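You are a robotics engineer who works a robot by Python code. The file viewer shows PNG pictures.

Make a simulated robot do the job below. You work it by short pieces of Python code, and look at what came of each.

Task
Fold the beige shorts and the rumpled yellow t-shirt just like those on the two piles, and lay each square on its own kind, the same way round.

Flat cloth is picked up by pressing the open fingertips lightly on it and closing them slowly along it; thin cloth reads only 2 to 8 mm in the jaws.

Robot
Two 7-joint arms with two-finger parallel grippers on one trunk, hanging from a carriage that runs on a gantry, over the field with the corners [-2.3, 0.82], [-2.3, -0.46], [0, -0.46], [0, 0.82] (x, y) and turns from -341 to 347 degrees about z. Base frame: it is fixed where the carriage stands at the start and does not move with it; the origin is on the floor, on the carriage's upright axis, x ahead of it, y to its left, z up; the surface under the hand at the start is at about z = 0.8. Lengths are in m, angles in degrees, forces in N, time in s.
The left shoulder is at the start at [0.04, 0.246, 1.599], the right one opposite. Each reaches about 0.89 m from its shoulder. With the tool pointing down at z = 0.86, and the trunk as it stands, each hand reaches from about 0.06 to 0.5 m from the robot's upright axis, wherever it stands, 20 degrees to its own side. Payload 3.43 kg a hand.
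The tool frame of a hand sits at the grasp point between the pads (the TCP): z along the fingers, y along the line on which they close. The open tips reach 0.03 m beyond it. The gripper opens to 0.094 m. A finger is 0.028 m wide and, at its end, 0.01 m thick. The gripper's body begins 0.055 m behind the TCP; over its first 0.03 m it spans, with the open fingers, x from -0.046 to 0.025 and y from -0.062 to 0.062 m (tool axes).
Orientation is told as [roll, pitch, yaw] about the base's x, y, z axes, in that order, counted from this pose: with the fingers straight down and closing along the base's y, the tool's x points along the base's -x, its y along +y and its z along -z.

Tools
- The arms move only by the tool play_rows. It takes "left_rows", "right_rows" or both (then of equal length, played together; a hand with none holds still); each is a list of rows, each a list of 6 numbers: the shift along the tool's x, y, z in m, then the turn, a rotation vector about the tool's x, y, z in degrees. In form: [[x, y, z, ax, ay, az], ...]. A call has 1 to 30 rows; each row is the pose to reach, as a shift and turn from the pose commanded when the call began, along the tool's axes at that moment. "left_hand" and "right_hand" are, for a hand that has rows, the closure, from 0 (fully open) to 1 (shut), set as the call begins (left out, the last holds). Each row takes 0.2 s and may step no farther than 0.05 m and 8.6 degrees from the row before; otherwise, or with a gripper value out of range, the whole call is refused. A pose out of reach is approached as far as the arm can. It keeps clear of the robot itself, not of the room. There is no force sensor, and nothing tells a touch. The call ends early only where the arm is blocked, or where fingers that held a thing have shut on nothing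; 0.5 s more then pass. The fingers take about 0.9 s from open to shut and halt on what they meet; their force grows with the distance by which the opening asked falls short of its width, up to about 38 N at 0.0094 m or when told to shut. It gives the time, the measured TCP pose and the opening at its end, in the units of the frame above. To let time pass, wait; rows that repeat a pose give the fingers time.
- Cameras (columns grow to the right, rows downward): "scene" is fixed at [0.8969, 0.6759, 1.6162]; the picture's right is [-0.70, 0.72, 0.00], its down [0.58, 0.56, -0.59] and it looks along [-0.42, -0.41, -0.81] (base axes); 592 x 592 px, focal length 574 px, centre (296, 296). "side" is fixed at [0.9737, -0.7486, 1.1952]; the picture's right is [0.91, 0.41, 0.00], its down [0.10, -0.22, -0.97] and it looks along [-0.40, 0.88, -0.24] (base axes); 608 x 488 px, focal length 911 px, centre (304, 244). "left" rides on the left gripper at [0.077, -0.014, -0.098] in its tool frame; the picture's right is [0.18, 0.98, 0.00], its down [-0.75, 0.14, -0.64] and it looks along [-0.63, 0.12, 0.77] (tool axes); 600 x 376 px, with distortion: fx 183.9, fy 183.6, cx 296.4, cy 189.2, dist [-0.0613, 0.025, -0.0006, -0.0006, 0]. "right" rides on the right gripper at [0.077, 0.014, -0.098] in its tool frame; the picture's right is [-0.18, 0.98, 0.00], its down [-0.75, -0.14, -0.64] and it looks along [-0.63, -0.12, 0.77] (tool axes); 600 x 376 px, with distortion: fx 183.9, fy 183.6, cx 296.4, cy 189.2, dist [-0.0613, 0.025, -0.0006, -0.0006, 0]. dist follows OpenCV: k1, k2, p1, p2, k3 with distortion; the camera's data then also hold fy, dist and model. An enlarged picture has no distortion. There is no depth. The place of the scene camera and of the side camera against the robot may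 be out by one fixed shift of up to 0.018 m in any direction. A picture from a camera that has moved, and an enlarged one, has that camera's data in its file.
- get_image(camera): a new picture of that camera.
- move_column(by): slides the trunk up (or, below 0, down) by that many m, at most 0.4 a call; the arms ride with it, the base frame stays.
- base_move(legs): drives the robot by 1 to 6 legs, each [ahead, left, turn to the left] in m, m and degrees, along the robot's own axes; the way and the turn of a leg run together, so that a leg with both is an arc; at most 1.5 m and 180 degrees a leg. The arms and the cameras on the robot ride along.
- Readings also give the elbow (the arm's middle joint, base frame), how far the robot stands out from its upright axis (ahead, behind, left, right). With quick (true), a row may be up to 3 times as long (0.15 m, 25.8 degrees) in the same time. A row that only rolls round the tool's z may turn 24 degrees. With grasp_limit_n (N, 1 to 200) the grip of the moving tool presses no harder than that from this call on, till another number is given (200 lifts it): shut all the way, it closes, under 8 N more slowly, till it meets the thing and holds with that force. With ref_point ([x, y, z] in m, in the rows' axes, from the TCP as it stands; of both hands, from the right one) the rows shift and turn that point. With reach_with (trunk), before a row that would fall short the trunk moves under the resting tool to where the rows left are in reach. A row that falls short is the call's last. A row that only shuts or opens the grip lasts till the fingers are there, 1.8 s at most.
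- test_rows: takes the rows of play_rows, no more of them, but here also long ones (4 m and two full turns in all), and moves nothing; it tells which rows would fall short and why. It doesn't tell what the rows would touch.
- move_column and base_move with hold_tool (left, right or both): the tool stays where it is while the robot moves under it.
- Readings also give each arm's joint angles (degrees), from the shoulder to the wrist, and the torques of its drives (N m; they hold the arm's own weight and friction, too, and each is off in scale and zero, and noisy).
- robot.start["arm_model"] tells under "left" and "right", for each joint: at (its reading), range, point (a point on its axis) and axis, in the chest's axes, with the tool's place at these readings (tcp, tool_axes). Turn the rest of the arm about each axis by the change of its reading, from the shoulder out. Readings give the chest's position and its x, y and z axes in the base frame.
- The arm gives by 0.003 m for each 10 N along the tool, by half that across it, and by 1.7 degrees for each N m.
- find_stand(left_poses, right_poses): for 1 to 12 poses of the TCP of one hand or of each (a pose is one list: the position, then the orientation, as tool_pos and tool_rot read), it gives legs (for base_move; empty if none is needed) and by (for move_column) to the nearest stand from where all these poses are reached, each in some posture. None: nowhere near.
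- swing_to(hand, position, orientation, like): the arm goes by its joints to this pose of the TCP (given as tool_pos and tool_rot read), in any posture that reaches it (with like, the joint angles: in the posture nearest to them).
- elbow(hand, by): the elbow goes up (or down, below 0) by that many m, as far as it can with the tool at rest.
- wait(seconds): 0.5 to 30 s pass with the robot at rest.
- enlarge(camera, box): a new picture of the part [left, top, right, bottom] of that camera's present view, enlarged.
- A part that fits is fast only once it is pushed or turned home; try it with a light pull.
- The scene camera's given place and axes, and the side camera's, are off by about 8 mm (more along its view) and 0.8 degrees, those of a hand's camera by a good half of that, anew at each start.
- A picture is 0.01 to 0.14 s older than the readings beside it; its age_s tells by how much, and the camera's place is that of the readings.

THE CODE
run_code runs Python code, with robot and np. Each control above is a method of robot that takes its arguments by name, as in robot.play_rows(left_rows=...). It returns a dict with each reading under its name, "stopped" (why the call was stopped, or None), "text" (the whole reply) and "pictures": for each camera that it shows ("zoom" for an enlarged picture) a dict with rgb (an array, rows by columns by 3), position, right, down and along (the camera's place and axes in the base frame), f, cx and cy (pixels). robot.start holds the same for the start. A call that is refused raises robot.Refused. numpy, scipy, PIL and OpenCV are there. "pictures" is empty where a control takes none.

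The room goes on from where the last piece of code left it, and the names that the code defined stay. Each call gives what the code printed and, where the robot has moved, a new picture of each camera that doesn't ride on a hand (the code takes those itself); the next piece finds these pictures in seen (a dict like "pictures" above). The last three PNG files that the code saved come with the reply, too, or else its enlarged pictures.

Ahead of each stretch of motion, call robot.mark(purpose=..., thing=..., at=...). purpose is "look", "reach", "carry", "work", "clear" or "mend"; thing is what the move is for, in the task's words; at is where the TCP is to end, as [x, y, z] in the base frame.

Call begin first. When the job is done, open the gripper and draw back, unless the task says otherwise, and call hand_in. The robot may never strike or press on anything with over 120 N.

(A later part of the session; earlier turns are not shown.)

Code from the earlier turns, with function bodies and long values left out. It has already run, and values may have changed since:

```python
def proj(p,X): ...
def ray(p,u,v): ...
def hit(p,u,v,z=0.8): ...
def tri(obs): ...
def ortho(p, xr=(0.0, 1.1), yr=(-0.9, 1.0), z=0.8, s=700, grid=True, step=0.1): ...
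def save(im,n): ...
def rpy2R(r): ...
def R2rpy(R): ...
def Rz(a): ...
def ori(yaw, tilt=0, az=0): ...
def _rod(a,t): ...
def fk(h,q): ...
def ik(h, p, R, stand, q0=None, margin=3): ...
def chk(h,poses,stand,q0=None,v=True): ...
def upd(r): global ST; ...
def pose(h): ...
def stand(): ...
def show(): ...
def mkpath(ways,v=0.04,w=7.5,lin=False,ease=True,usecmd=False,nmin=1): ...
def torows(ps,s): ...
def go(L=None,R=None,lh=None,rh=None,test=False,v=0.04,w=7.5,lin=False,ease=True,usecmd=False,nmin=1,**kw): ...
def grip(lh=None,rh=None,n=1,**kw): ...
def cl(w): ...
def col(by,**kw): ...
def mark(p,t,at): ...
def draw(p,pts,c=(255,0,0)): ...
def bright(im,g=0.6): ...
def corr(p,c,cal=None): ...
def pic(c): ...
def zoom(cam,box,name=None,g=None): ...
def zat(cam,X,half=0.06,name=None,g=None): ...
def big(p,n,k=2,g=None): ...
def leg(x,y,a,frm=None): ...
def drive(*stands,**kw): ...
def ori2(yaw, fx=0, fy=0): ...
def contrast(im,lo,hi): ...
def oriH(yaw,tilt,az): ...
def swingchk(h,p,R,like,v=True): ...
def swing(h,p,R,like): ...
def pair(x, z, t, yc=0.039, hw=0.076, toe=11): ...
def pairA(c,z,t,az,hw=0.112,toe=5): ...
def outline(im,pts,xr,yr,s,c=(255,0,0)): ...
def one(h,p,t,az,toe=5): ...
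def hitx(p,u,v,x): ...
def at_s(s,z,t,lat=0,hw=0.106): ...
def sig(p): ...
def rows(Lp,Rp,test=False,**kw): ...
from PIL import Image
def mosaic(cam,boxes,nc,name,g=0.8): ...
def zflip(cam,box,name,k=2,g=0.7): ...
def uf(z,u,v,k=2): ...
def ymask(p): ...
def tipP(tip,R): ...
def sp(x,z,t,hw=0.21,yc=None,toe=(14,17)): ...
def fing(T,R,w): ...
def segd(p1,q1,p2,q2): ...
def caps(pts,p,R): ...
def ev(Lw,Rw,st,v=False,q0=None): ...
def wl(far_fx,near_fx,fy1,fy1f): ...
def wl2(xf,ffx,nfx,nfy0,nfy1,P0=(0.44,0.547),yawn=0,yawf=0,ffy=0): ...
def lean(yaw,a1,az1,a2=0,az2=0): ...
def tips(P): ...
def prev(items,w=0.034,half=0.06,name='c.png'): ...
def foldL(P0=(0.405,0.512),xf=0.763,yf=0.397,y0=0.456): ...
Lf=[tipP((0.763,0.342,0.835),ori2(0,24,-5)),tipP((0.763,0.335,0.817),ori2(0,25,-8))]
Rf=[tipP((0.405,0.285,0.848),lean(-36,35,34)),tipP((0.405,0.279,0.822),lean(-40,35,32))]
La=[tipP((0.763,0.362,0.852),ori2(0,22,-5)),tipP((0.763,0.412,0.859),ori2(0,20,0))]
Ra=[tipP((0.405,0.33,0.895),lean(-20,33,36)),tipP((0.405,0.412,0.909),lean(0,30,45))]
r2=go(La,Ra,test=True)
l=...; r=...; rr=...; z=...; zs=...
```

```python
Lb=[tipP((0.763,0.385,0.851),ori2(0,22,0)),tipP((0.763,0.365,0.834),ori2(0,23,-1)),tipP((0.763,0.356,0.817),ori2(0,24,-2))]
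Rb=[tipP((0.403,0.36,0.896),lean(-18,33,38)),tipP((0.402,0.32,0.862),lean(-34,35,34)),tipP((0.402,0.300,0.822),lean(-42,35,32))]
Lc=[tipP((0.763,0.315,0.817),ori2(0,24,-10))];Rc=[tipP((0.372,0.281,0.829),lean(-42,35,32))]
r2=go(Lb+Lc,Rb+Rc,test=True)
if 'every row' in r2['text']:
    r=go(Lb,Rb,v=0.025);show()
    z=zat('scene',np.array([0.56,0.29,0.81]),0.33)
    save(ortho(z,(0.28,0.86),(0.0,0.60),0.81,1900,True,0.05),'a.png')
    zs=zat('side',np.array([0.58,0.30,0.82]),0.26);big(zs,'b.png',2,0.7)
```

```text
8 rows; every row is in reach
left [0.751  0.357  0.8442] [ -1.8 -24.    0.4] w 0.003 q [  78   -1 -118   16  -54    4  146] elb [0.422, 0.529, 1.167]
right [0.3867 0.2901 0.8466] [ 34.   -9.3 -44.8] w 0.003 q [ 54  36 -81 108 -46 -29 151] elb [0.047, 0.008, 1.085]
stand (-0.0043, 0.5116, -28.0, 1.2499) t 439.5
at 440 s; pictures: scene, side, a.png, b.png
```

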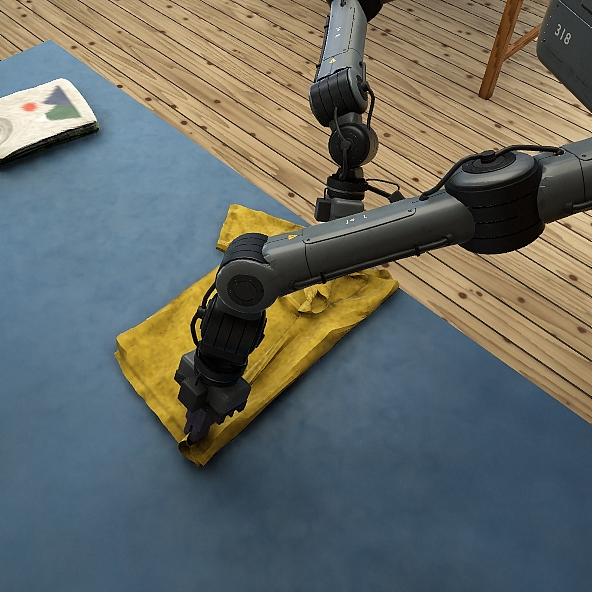

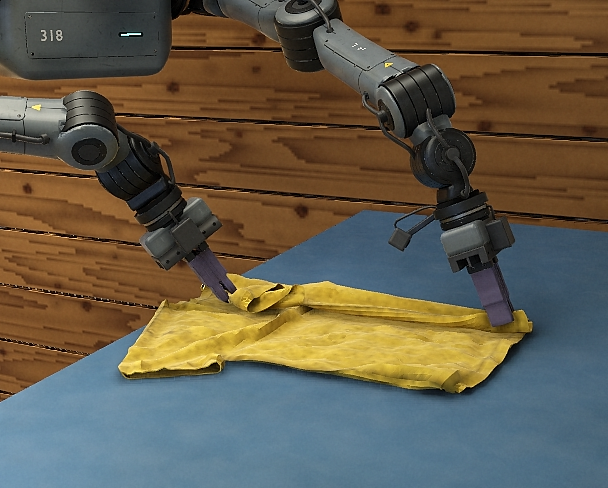

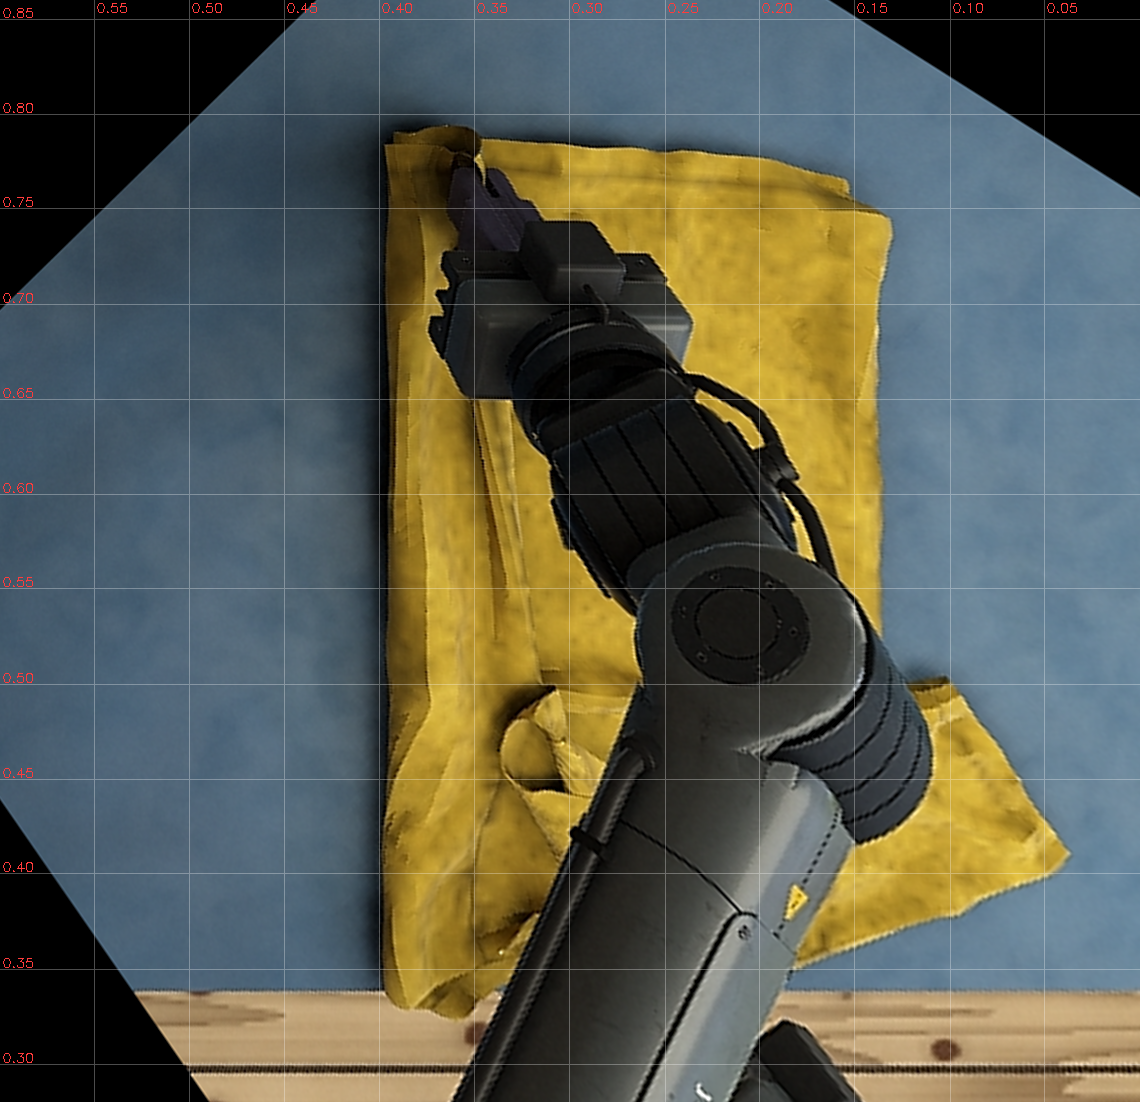

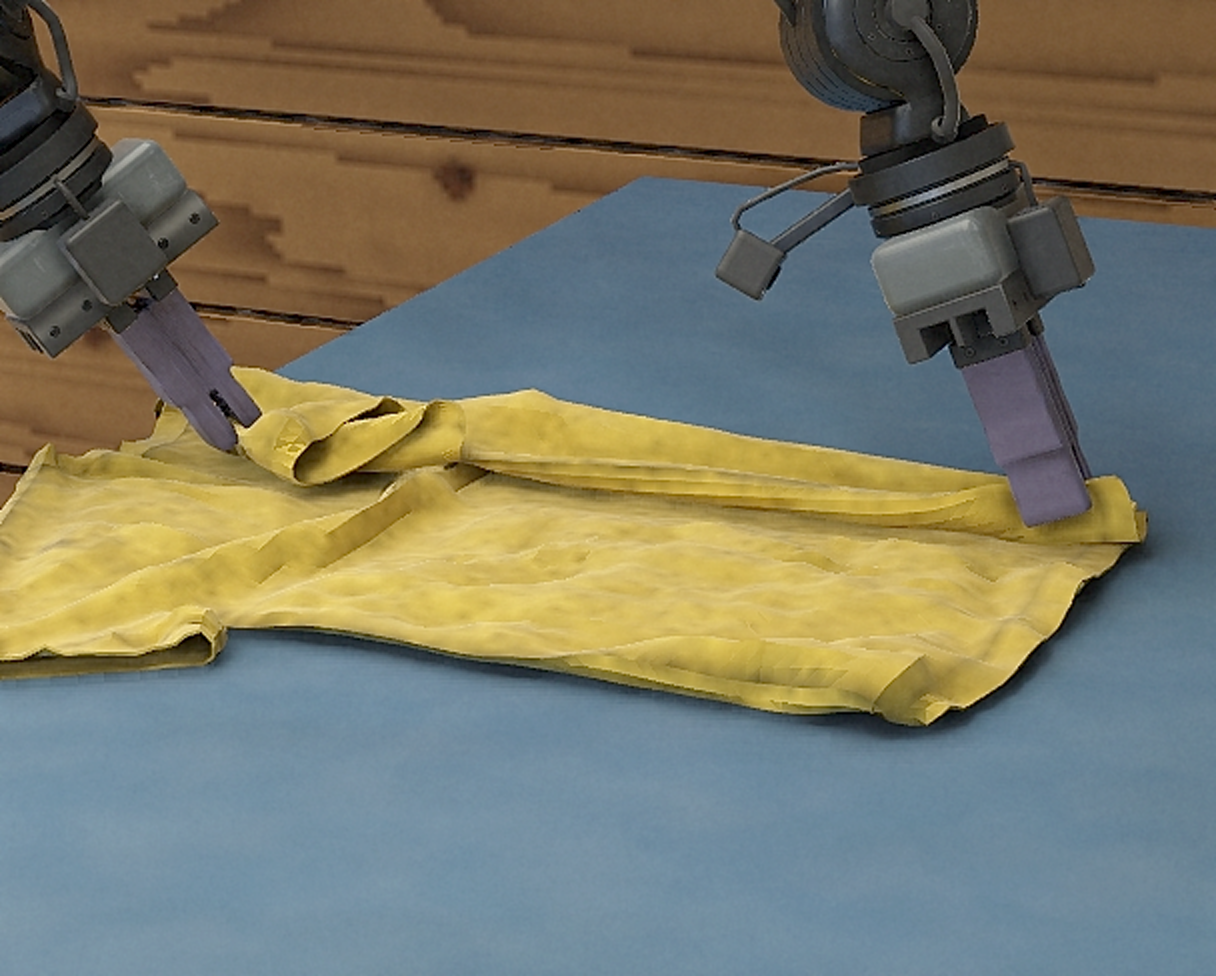

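```python
mark('clear','yellow t-shirt left flap',[0.74,0.30,0.95])
grip(lh=cl(0.024),rh=cl(0.024))
Lc=[tipP((0.763,0.318,0.816),ori2(0,24,-10)),tipP((0.75,0.305,0.87),ori2(0,26,-12))]
Rc=[tipP((0.378,0.285,0.833),lean(-42,35,32)),tipP((0.385,0.29,0.885),lean(-30,30,32))]
r2=go(Lc,Rc,test=True)
if 'every row' in r2['text']:
    r=go(Lc,Rc,v=0.025);show()
    z=zat('scene',np.array([0.56,0.29,0.81]),0.33)
    save(ortho(z,(0.28,0.86),(0.0,0.60),0.81,1900,True,0.05),'a.png')
    zs=zat('side',np.array([0.58,0.30,0.82]),0.26);big(zs,'b.png',2,0.7)
    l=pic('left');rr=pic('right')
    Image.fromarray(np.vstack([l['rgb'],rr['rgb']])).resize((1200,1504),Image.LANCZOS).save('c.png')
```

```text
widths 0.0241 0.0241
4 rows; every row is in reach
left [0.7361 0.3112 0.8966] [-13.1 -26.    2.6] w 0.0241 q [ 80  13 -92  42 -54 -17 141] elb [0.461, 0.597, 1.188]
right [0.3721 0.2815 0.9114] [ 26.7 -13.6 -33.5] w 0.0241 q [ 64  36 -79 114 -62 -27 156] elb [0.069, -0.003, 1.129]
stand (-0.0043, 0.5116, -28.0, 1.2507) t 442.3
at 442 s; pictures: scene, side, a.png, b.png, c.png
```

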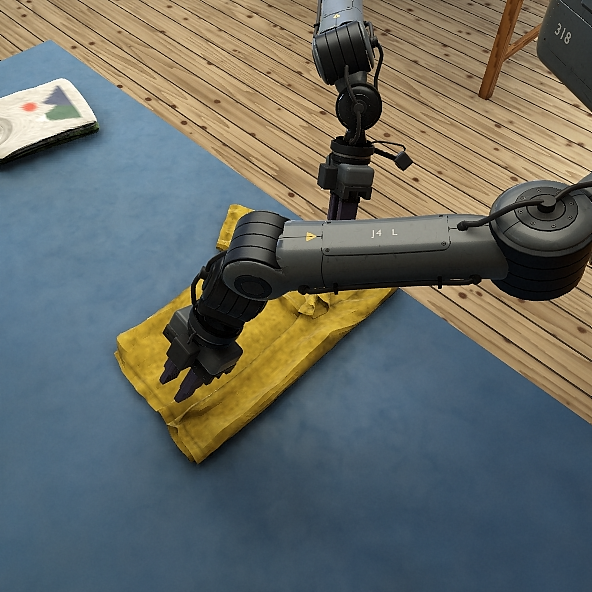

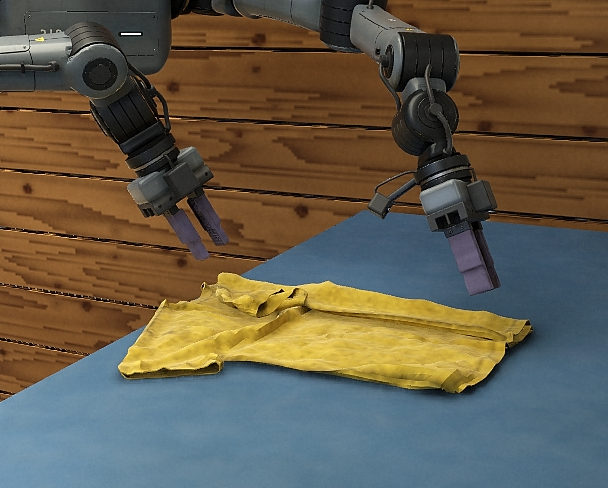

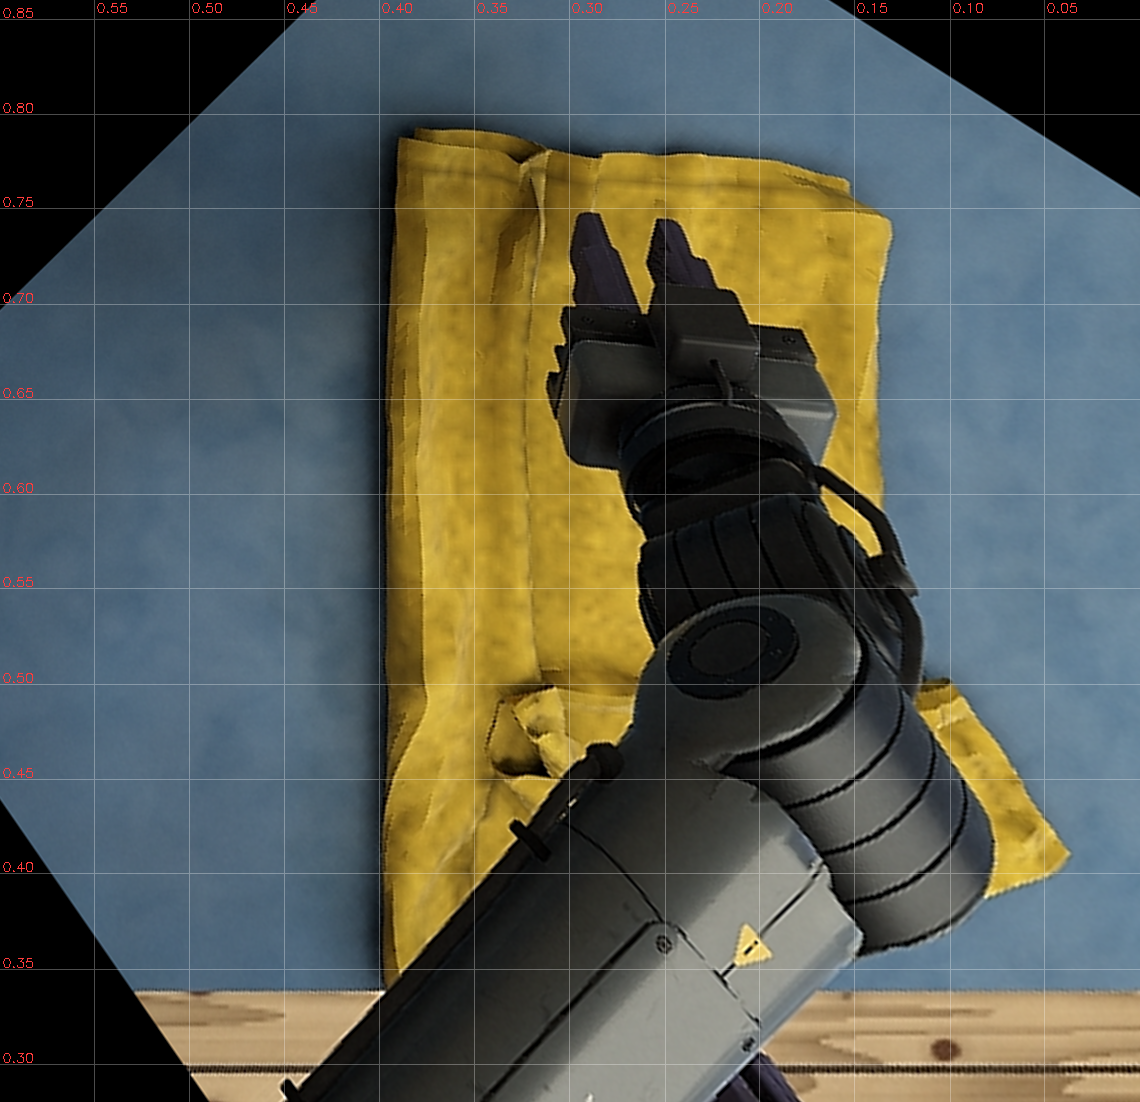

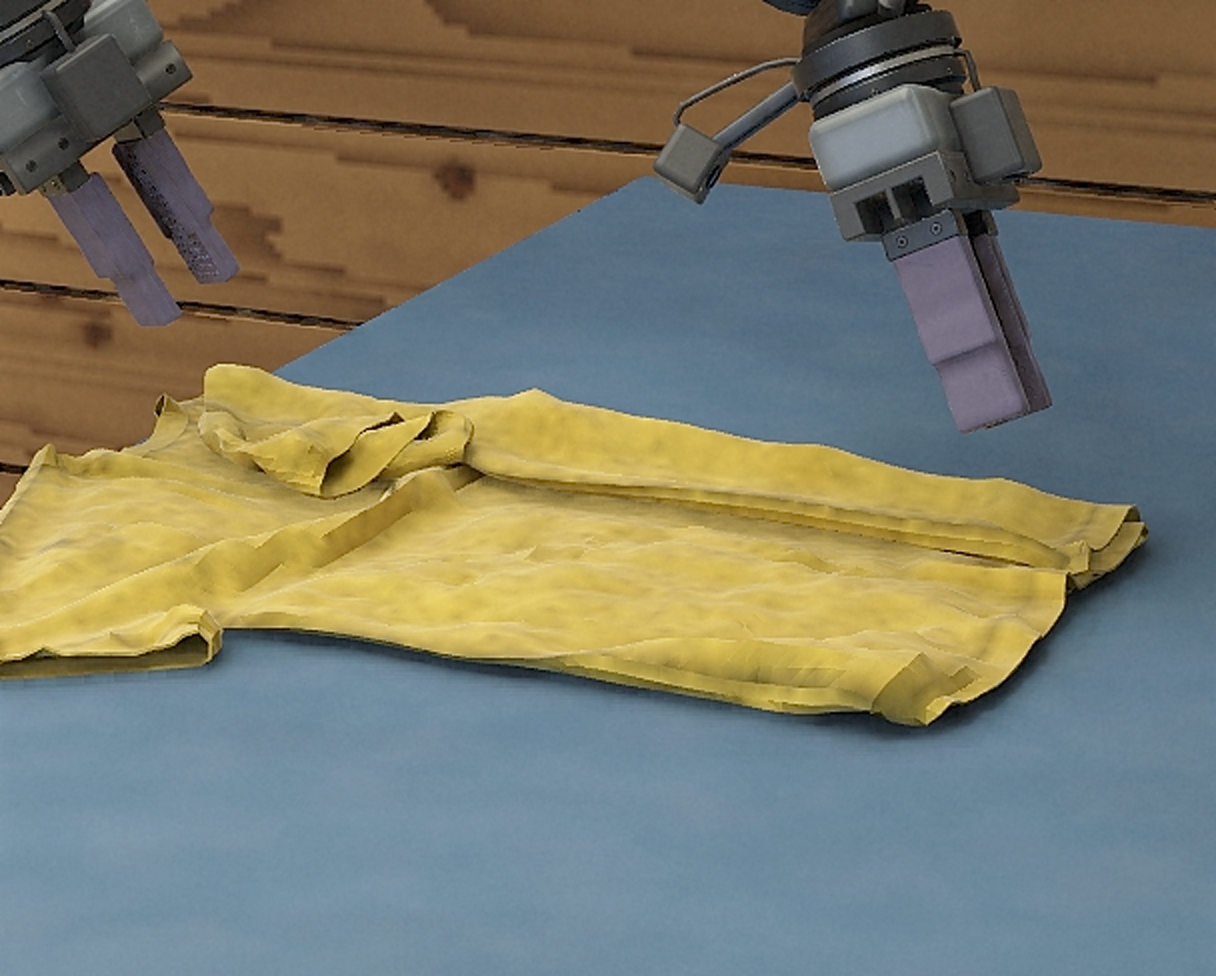

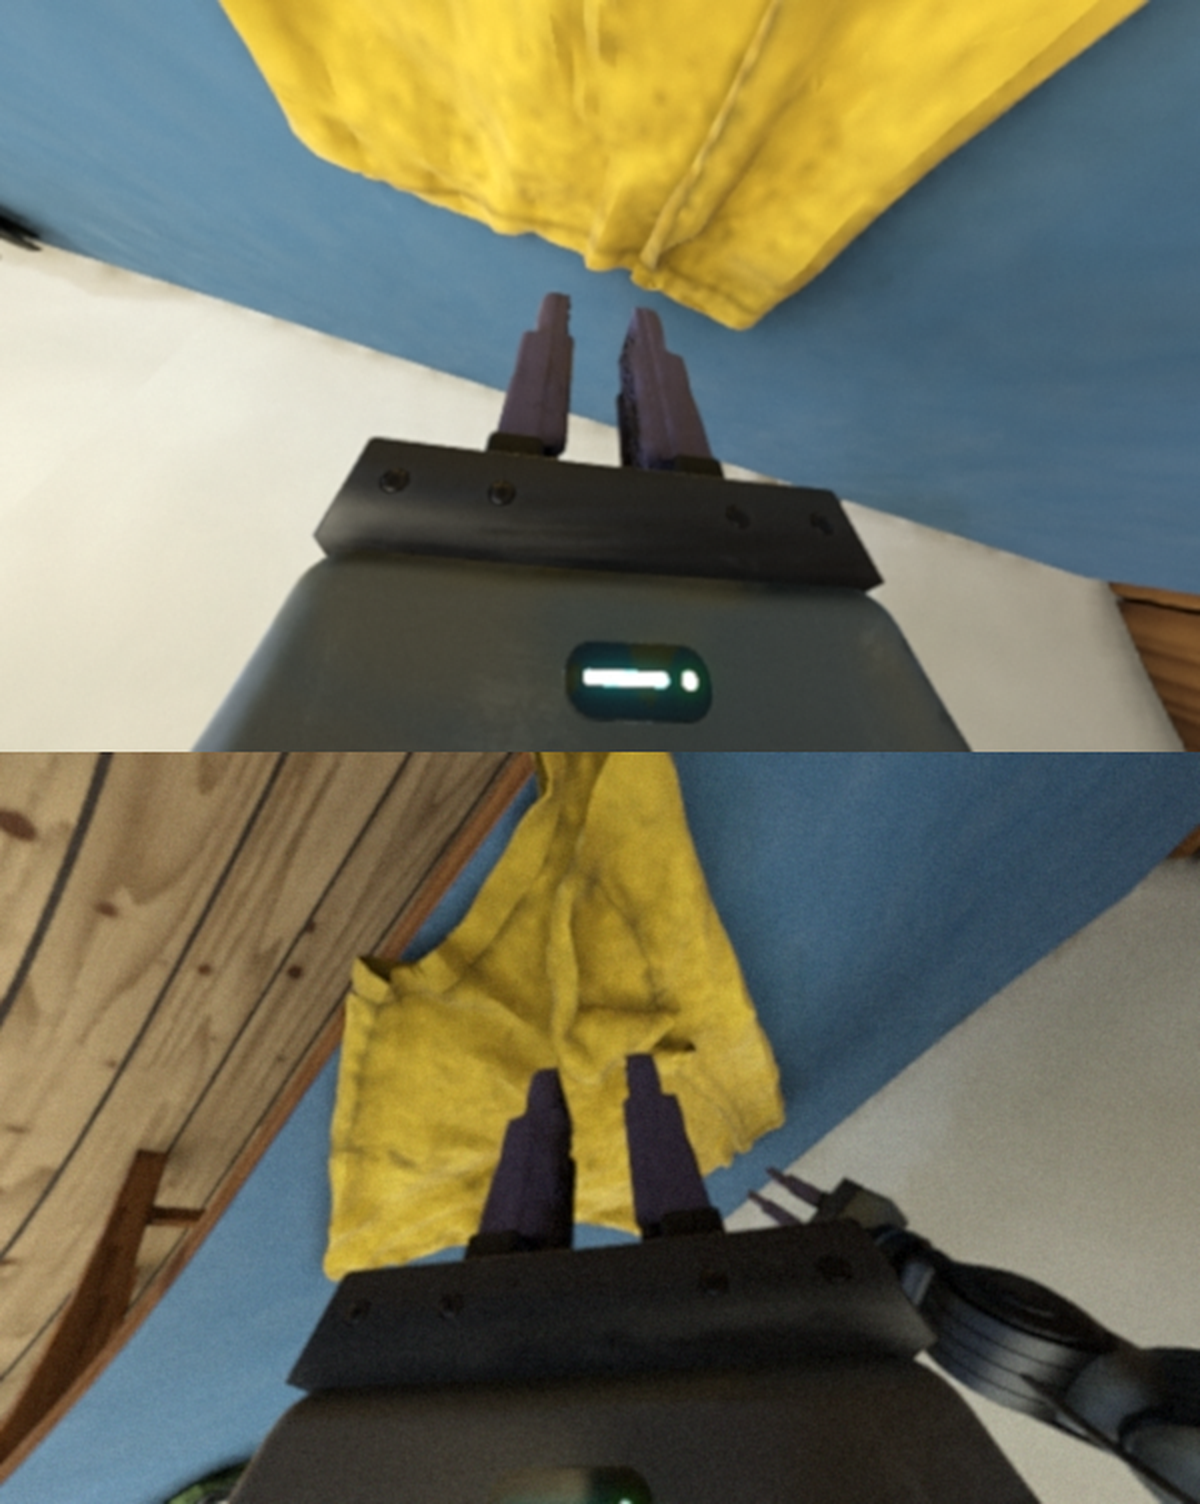

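```python
z=zat('scene',np.array([0.46,0.32,0.825]),0.06);big(z,'a.png',2,0.7)
zs=zat('side',np.array([0.46,0.31,0.825]),0.06);big(zs,'b.png',2,0.7)
```

```text
at 442 s; pictures: a.png, b.png
```

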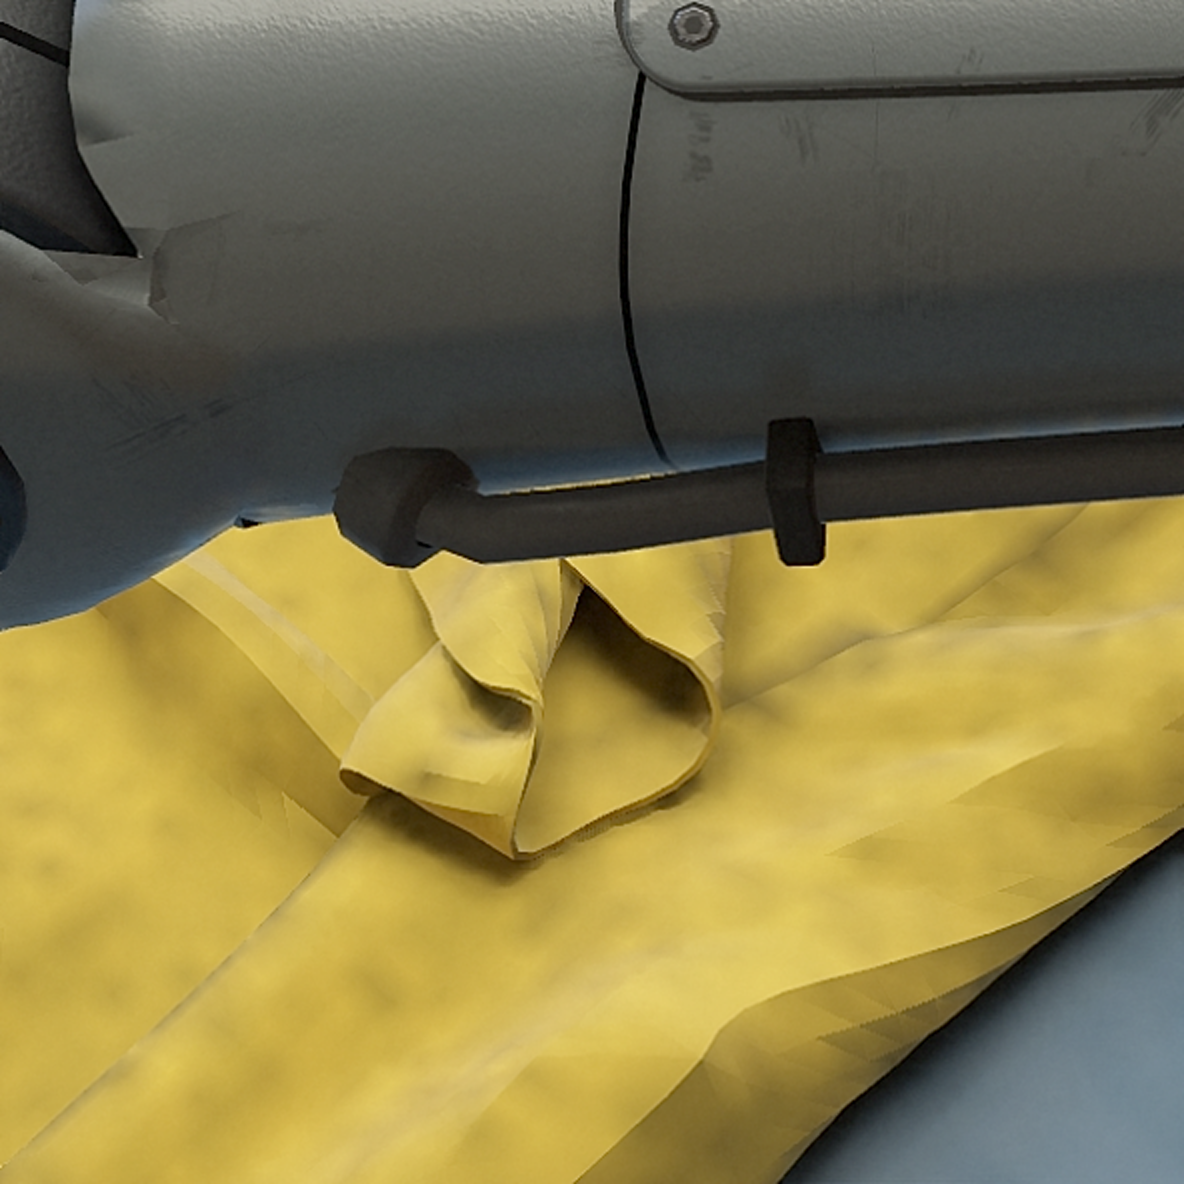

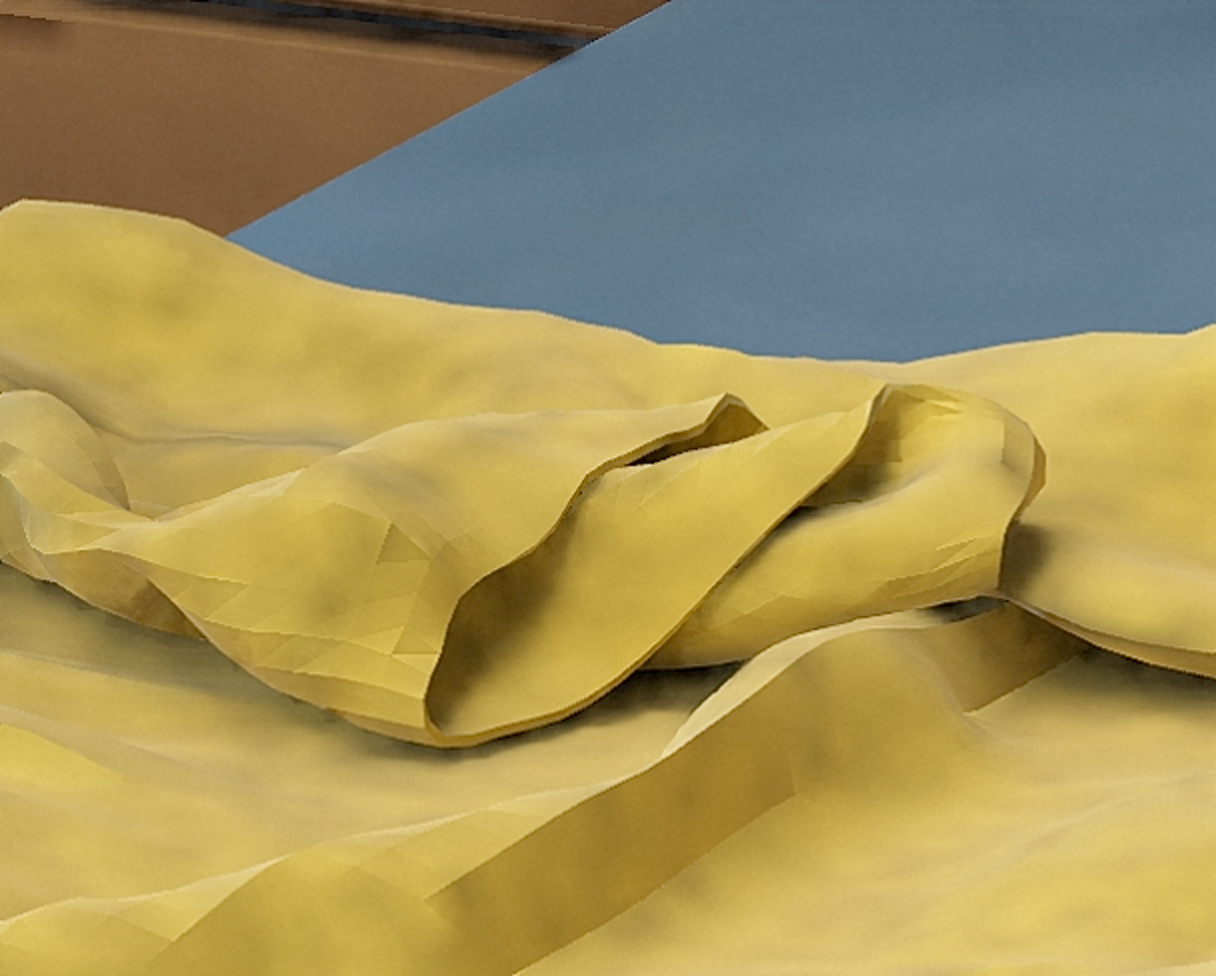

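```python
print(tri([(z,518/2,855/2),(zs,1040/2,450/2)]),tri([(z,712/2,700/2),(zs,727/2,395/2)]),tri([(z,343/2,775/2),(zs,1003/2,560/2)]))
Rs=lean(5,18,30)
R=[tipP((0.46,0.365,0.875),lean(-5,22,30)),tipP((0.482,0.370,0.826),Rs),tipP((0.492,0.325,0.823),Rs),tipP((0.505,0.268,0.821),lean(5,14,20)),tipP((0.49,0.245,0.885),lean(10,14,20))]
r2=go(None,R,test=True)
if 'every row' in r2['text']:
    mark('mend','yellow t-shirt: stroke the curled sleeve flat',[0.50,0.26,0.85])
    r=go(None,R,rh=1.0,v=0.022);show()
    z=zat('scene',np.array([0.56,0.29,0.81]),0.33)
    save(ortho(z,(0.28,0.86),(0.0,0.60),0.81,1900,True,0.05),'a.png')
    zs=zat('side',np.array([0.48,0.30,0.82]),0.12);big(zs,'b.png',2,0.7)
    rr=pic('right');big(rr,'c.png',2,0.8)
```

```text
(array([0.4987, 0.342 , 0.8256]), [array([ 1.5, -3.1]), array([3.6, 2.3])]) (array([0.4602, 0.3433, 0.8264]), [array([ 3.1, -6.7]), array([7.5, 5.1])]) (array([0.5054, 0.3146, 0.8221]), [array([-0.2,  0.4]), array([-0.5, -0.3])])
11 rows; every row is in reach
left [0.7362 0.3114 0.8962] [-13.1 -26.    2.6] w 0.0241 q [ 80  13 -92  42 -54 -17 141] elb [0.461, 0.597, 1.188]
right [0.4837 0.2433 0.9141] [  2.7 -13.8   9.9] w 0.0 q [ 81  15 -91  78 -72 -10 112] elb [0.183, 0.07, 1.2]
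stand (-0.0043, 0.5116, -28.0, 1.2506) t 446.3
at 446 s; pictures: scene, side, a.png, b.png, c.png
```

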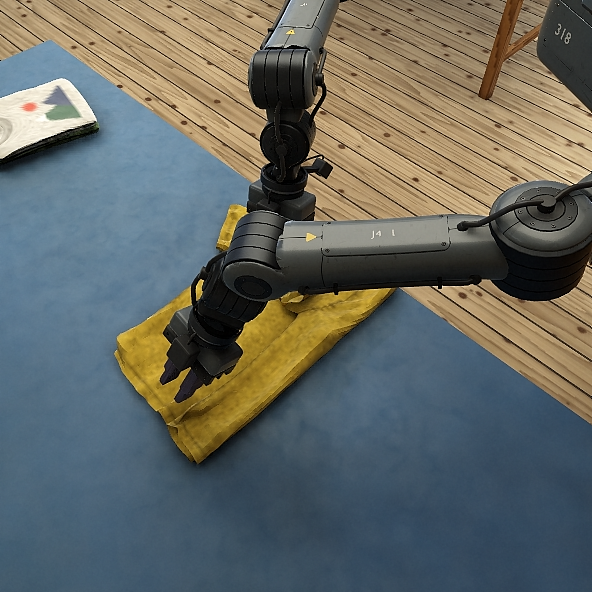

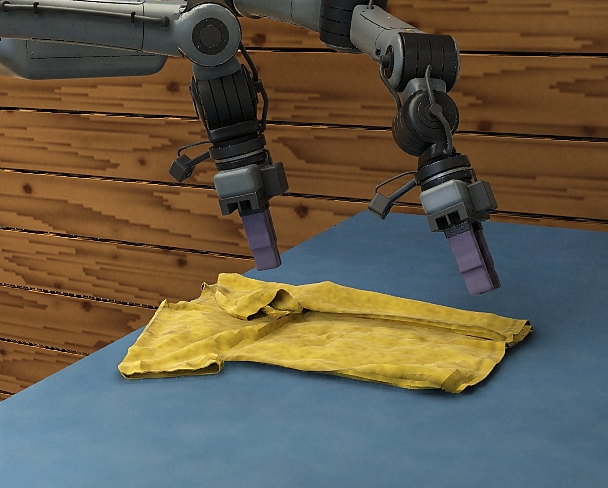

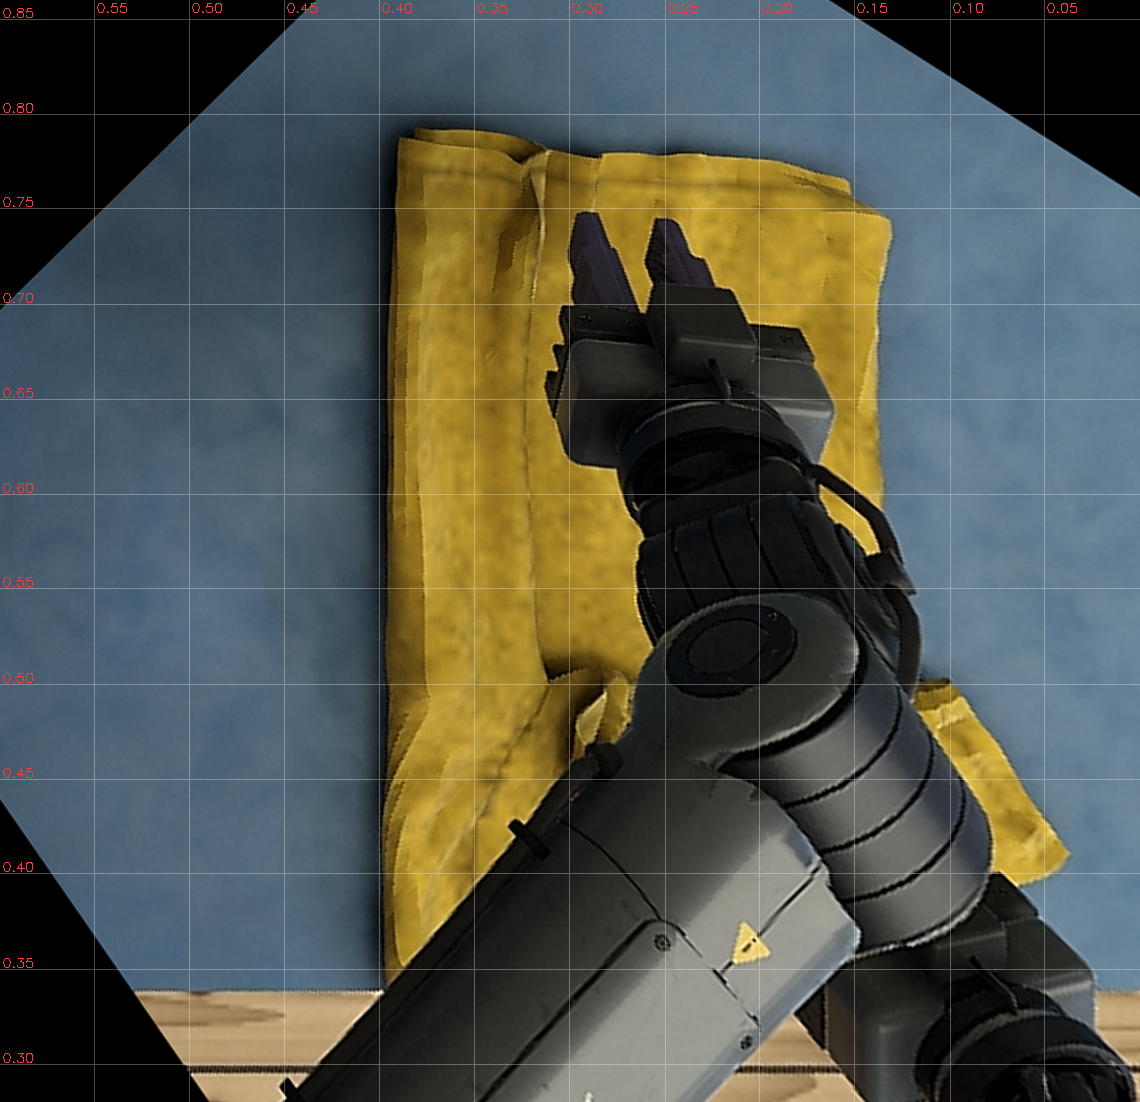

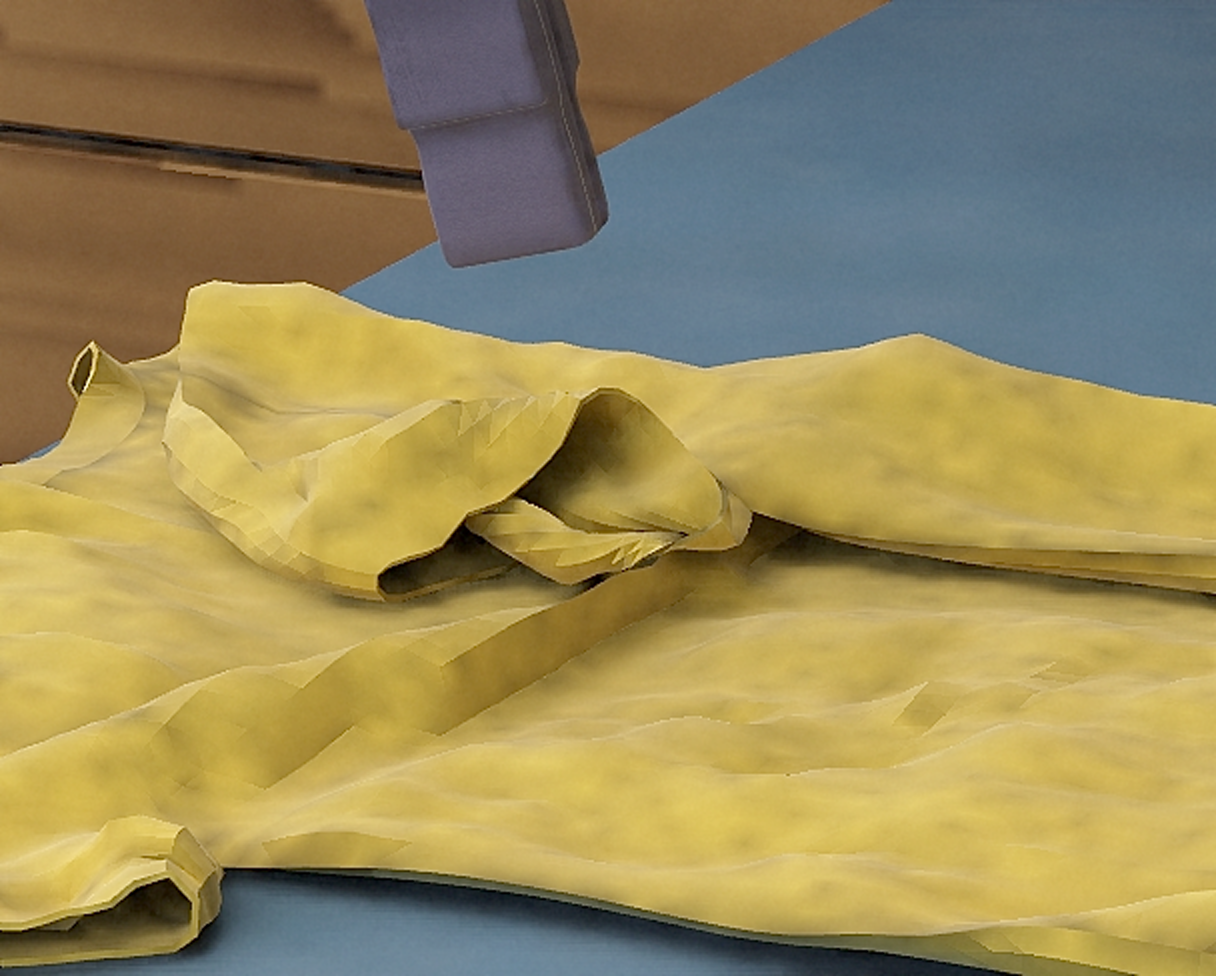

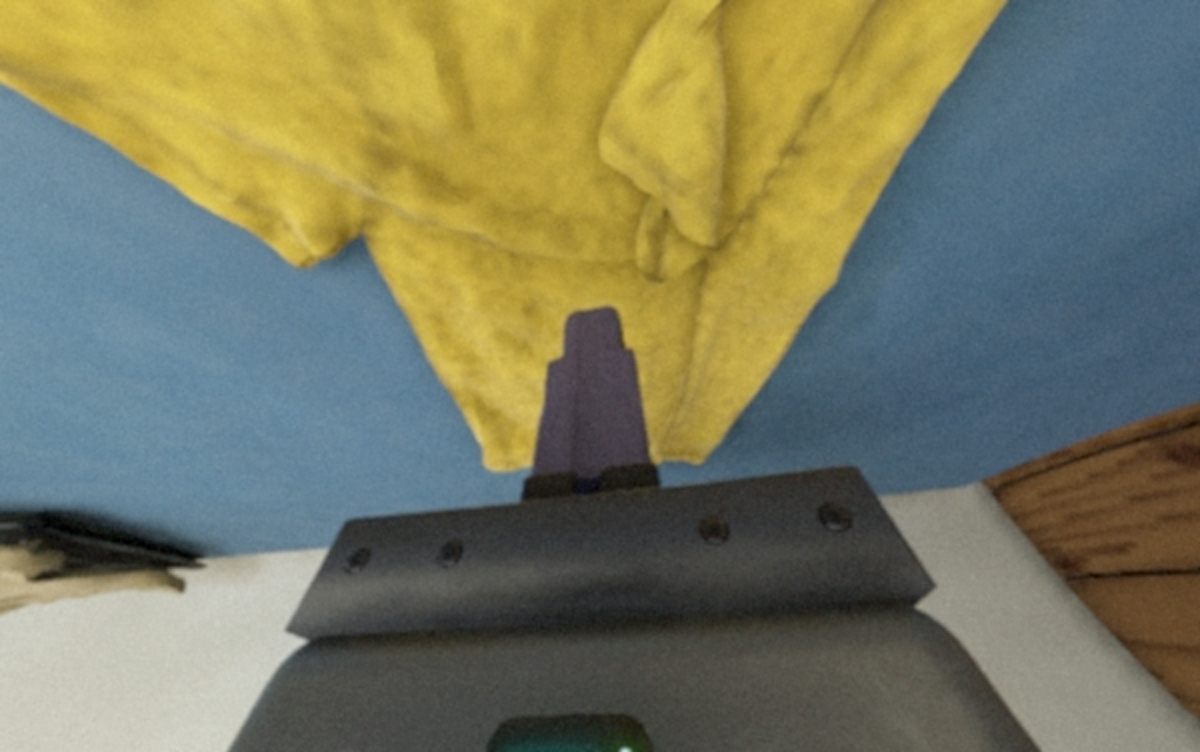

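```python
Rs=lean(5,12,20)
R=[tipP((0.462,0.325,0.872),Rs),tipP((0.456,0.338,0.823),Rs),tipP((0.458,0.29,0.817),Rs),tipP((0.455,0.235,0.815),Rs),tipP((0.45,0.21,0.885),lean(10,14,20))]
r2=go(None,R,test=True)
if 'every row' in r2['text']:
    mark('mend','yellow t-shirt: stroke the curled sleeve flat',[0.455,0.235,0.845])
    r=go(None,R,v=0.025);show()
    zs=zat('side',np.array([0.48,0.30,0.82]),0.12);big(zs,'b.png',2,0.7)
    rr=pic('right');big(rr,'c.png',2,0.8)
```

```text
10 rows; every row is in reach
left [0.7364 0.3116 0.8961] [-13.1 -26.    2.6] w 0.0241 q [ 80  13 -92  42 -54 -17 142] elb [0.461, 0.597, 1.187]
right [0.4427 0.2078 0.9137] [  2.5 -13.5   9.7] w 0.0 q [ 85  24 -96  89 -68  -8 116] elb [0.15, 0.03, 1.218]
stand (-0.0043, 0.5116, -28.0, 1.2489) t 449.5
at 449 s; pictures: scene, side, b.png, c.png
```

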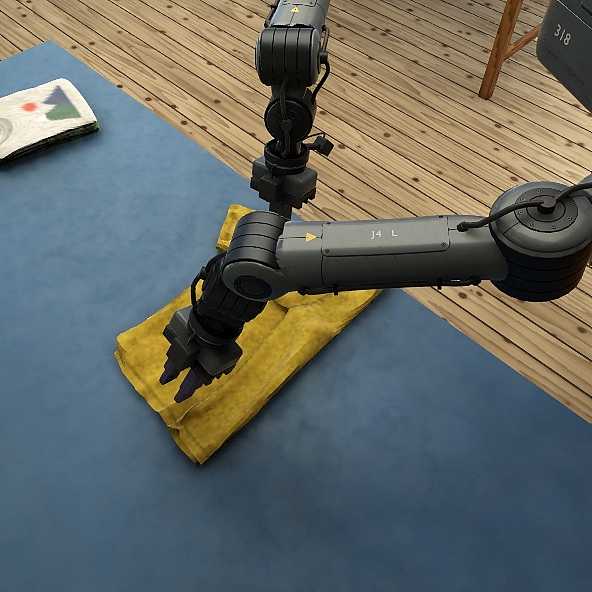

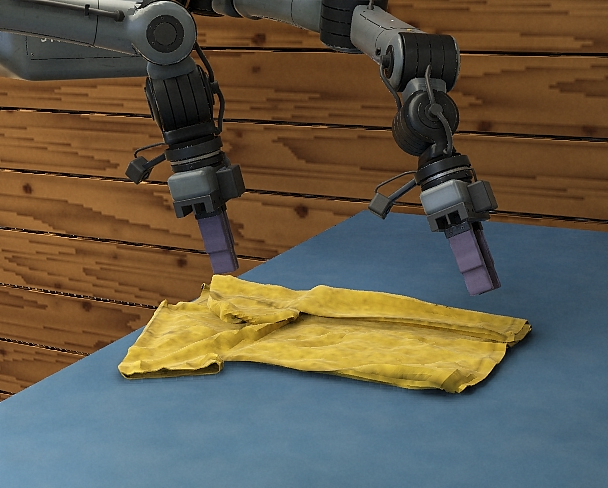

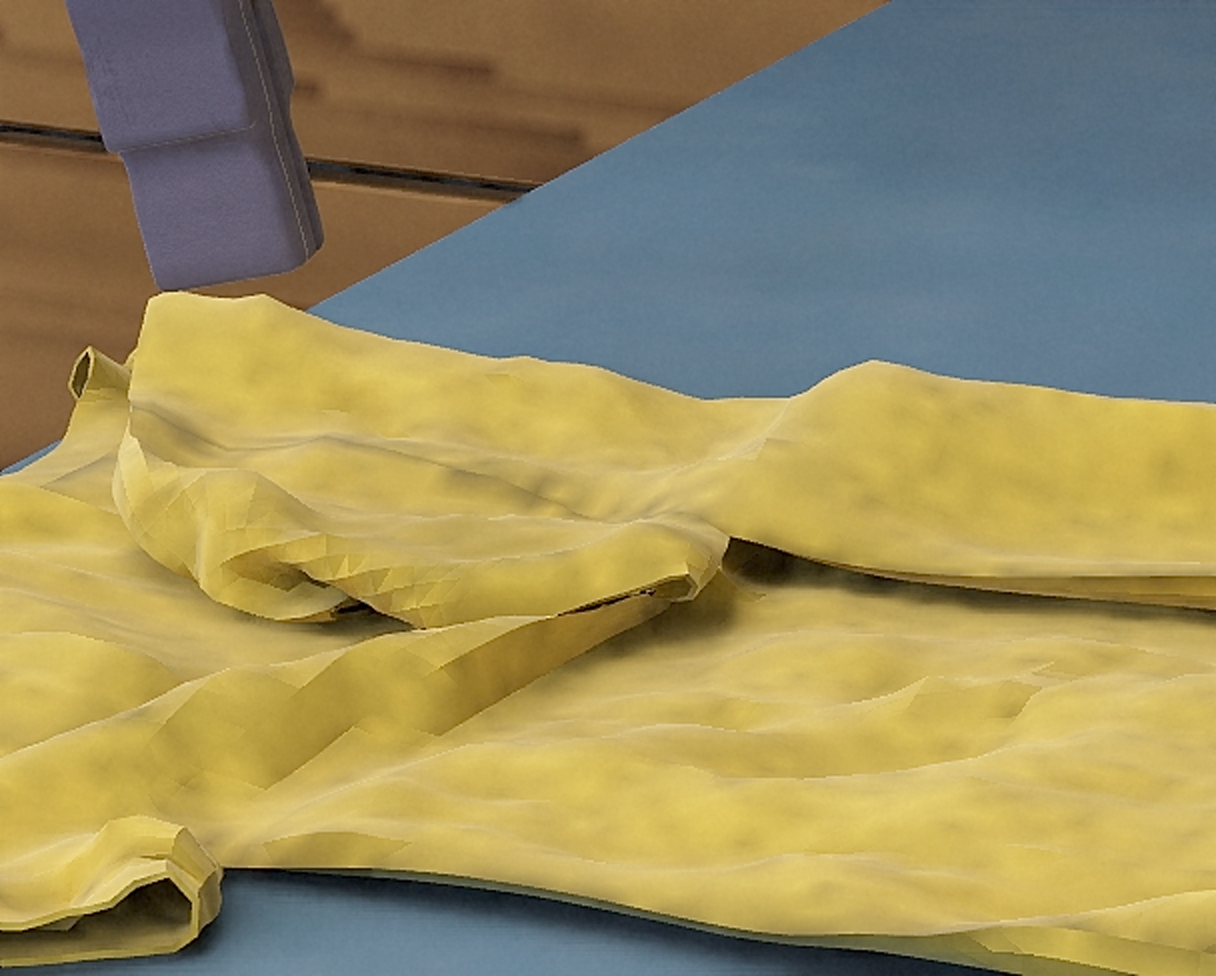

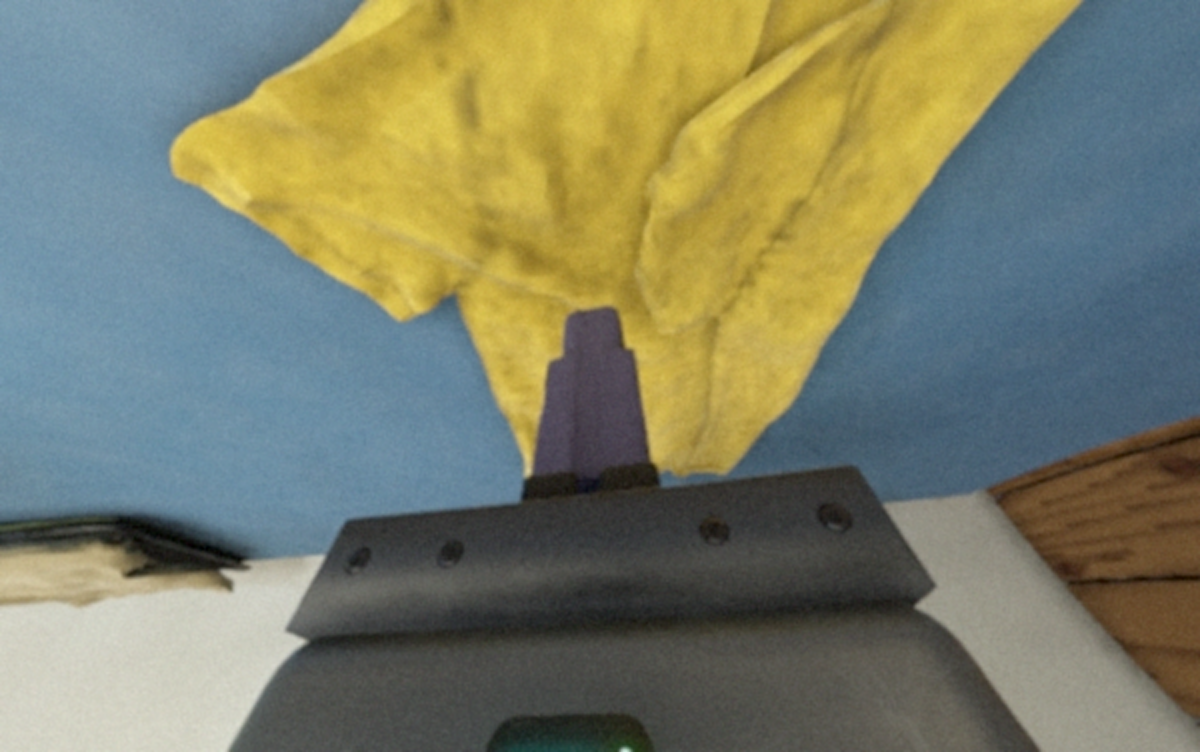

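```python
show()
z=zat('scene',np.array([0.56,0.29,0.81]),0.33); save(ortho(z,(0.28,0.86),(0.0,0.60),0.81,1900,True,0.05),'a.png')
p=pic('scene'); big(p,'b.png',2)
```

```text
left [0.7364 0.3116 0.8961] [-13.1 -26.    2.6] w 0.0241 q [ 80  13 -92  42 -54 -17 142] elb [0.461, 0.597, 1.187]
right [0.4427 0.2078 0.9137] [  2.5 -13.5   9.7] w 0.0 q [ 85  24 -96  89 -68  -8 116] elb [0.15, 0.03, 1.218]
stand (-0.0043, 0.5116, -28.0, 1.2489) t 449.5
at 449 s; pictures: a.png, b.png
```

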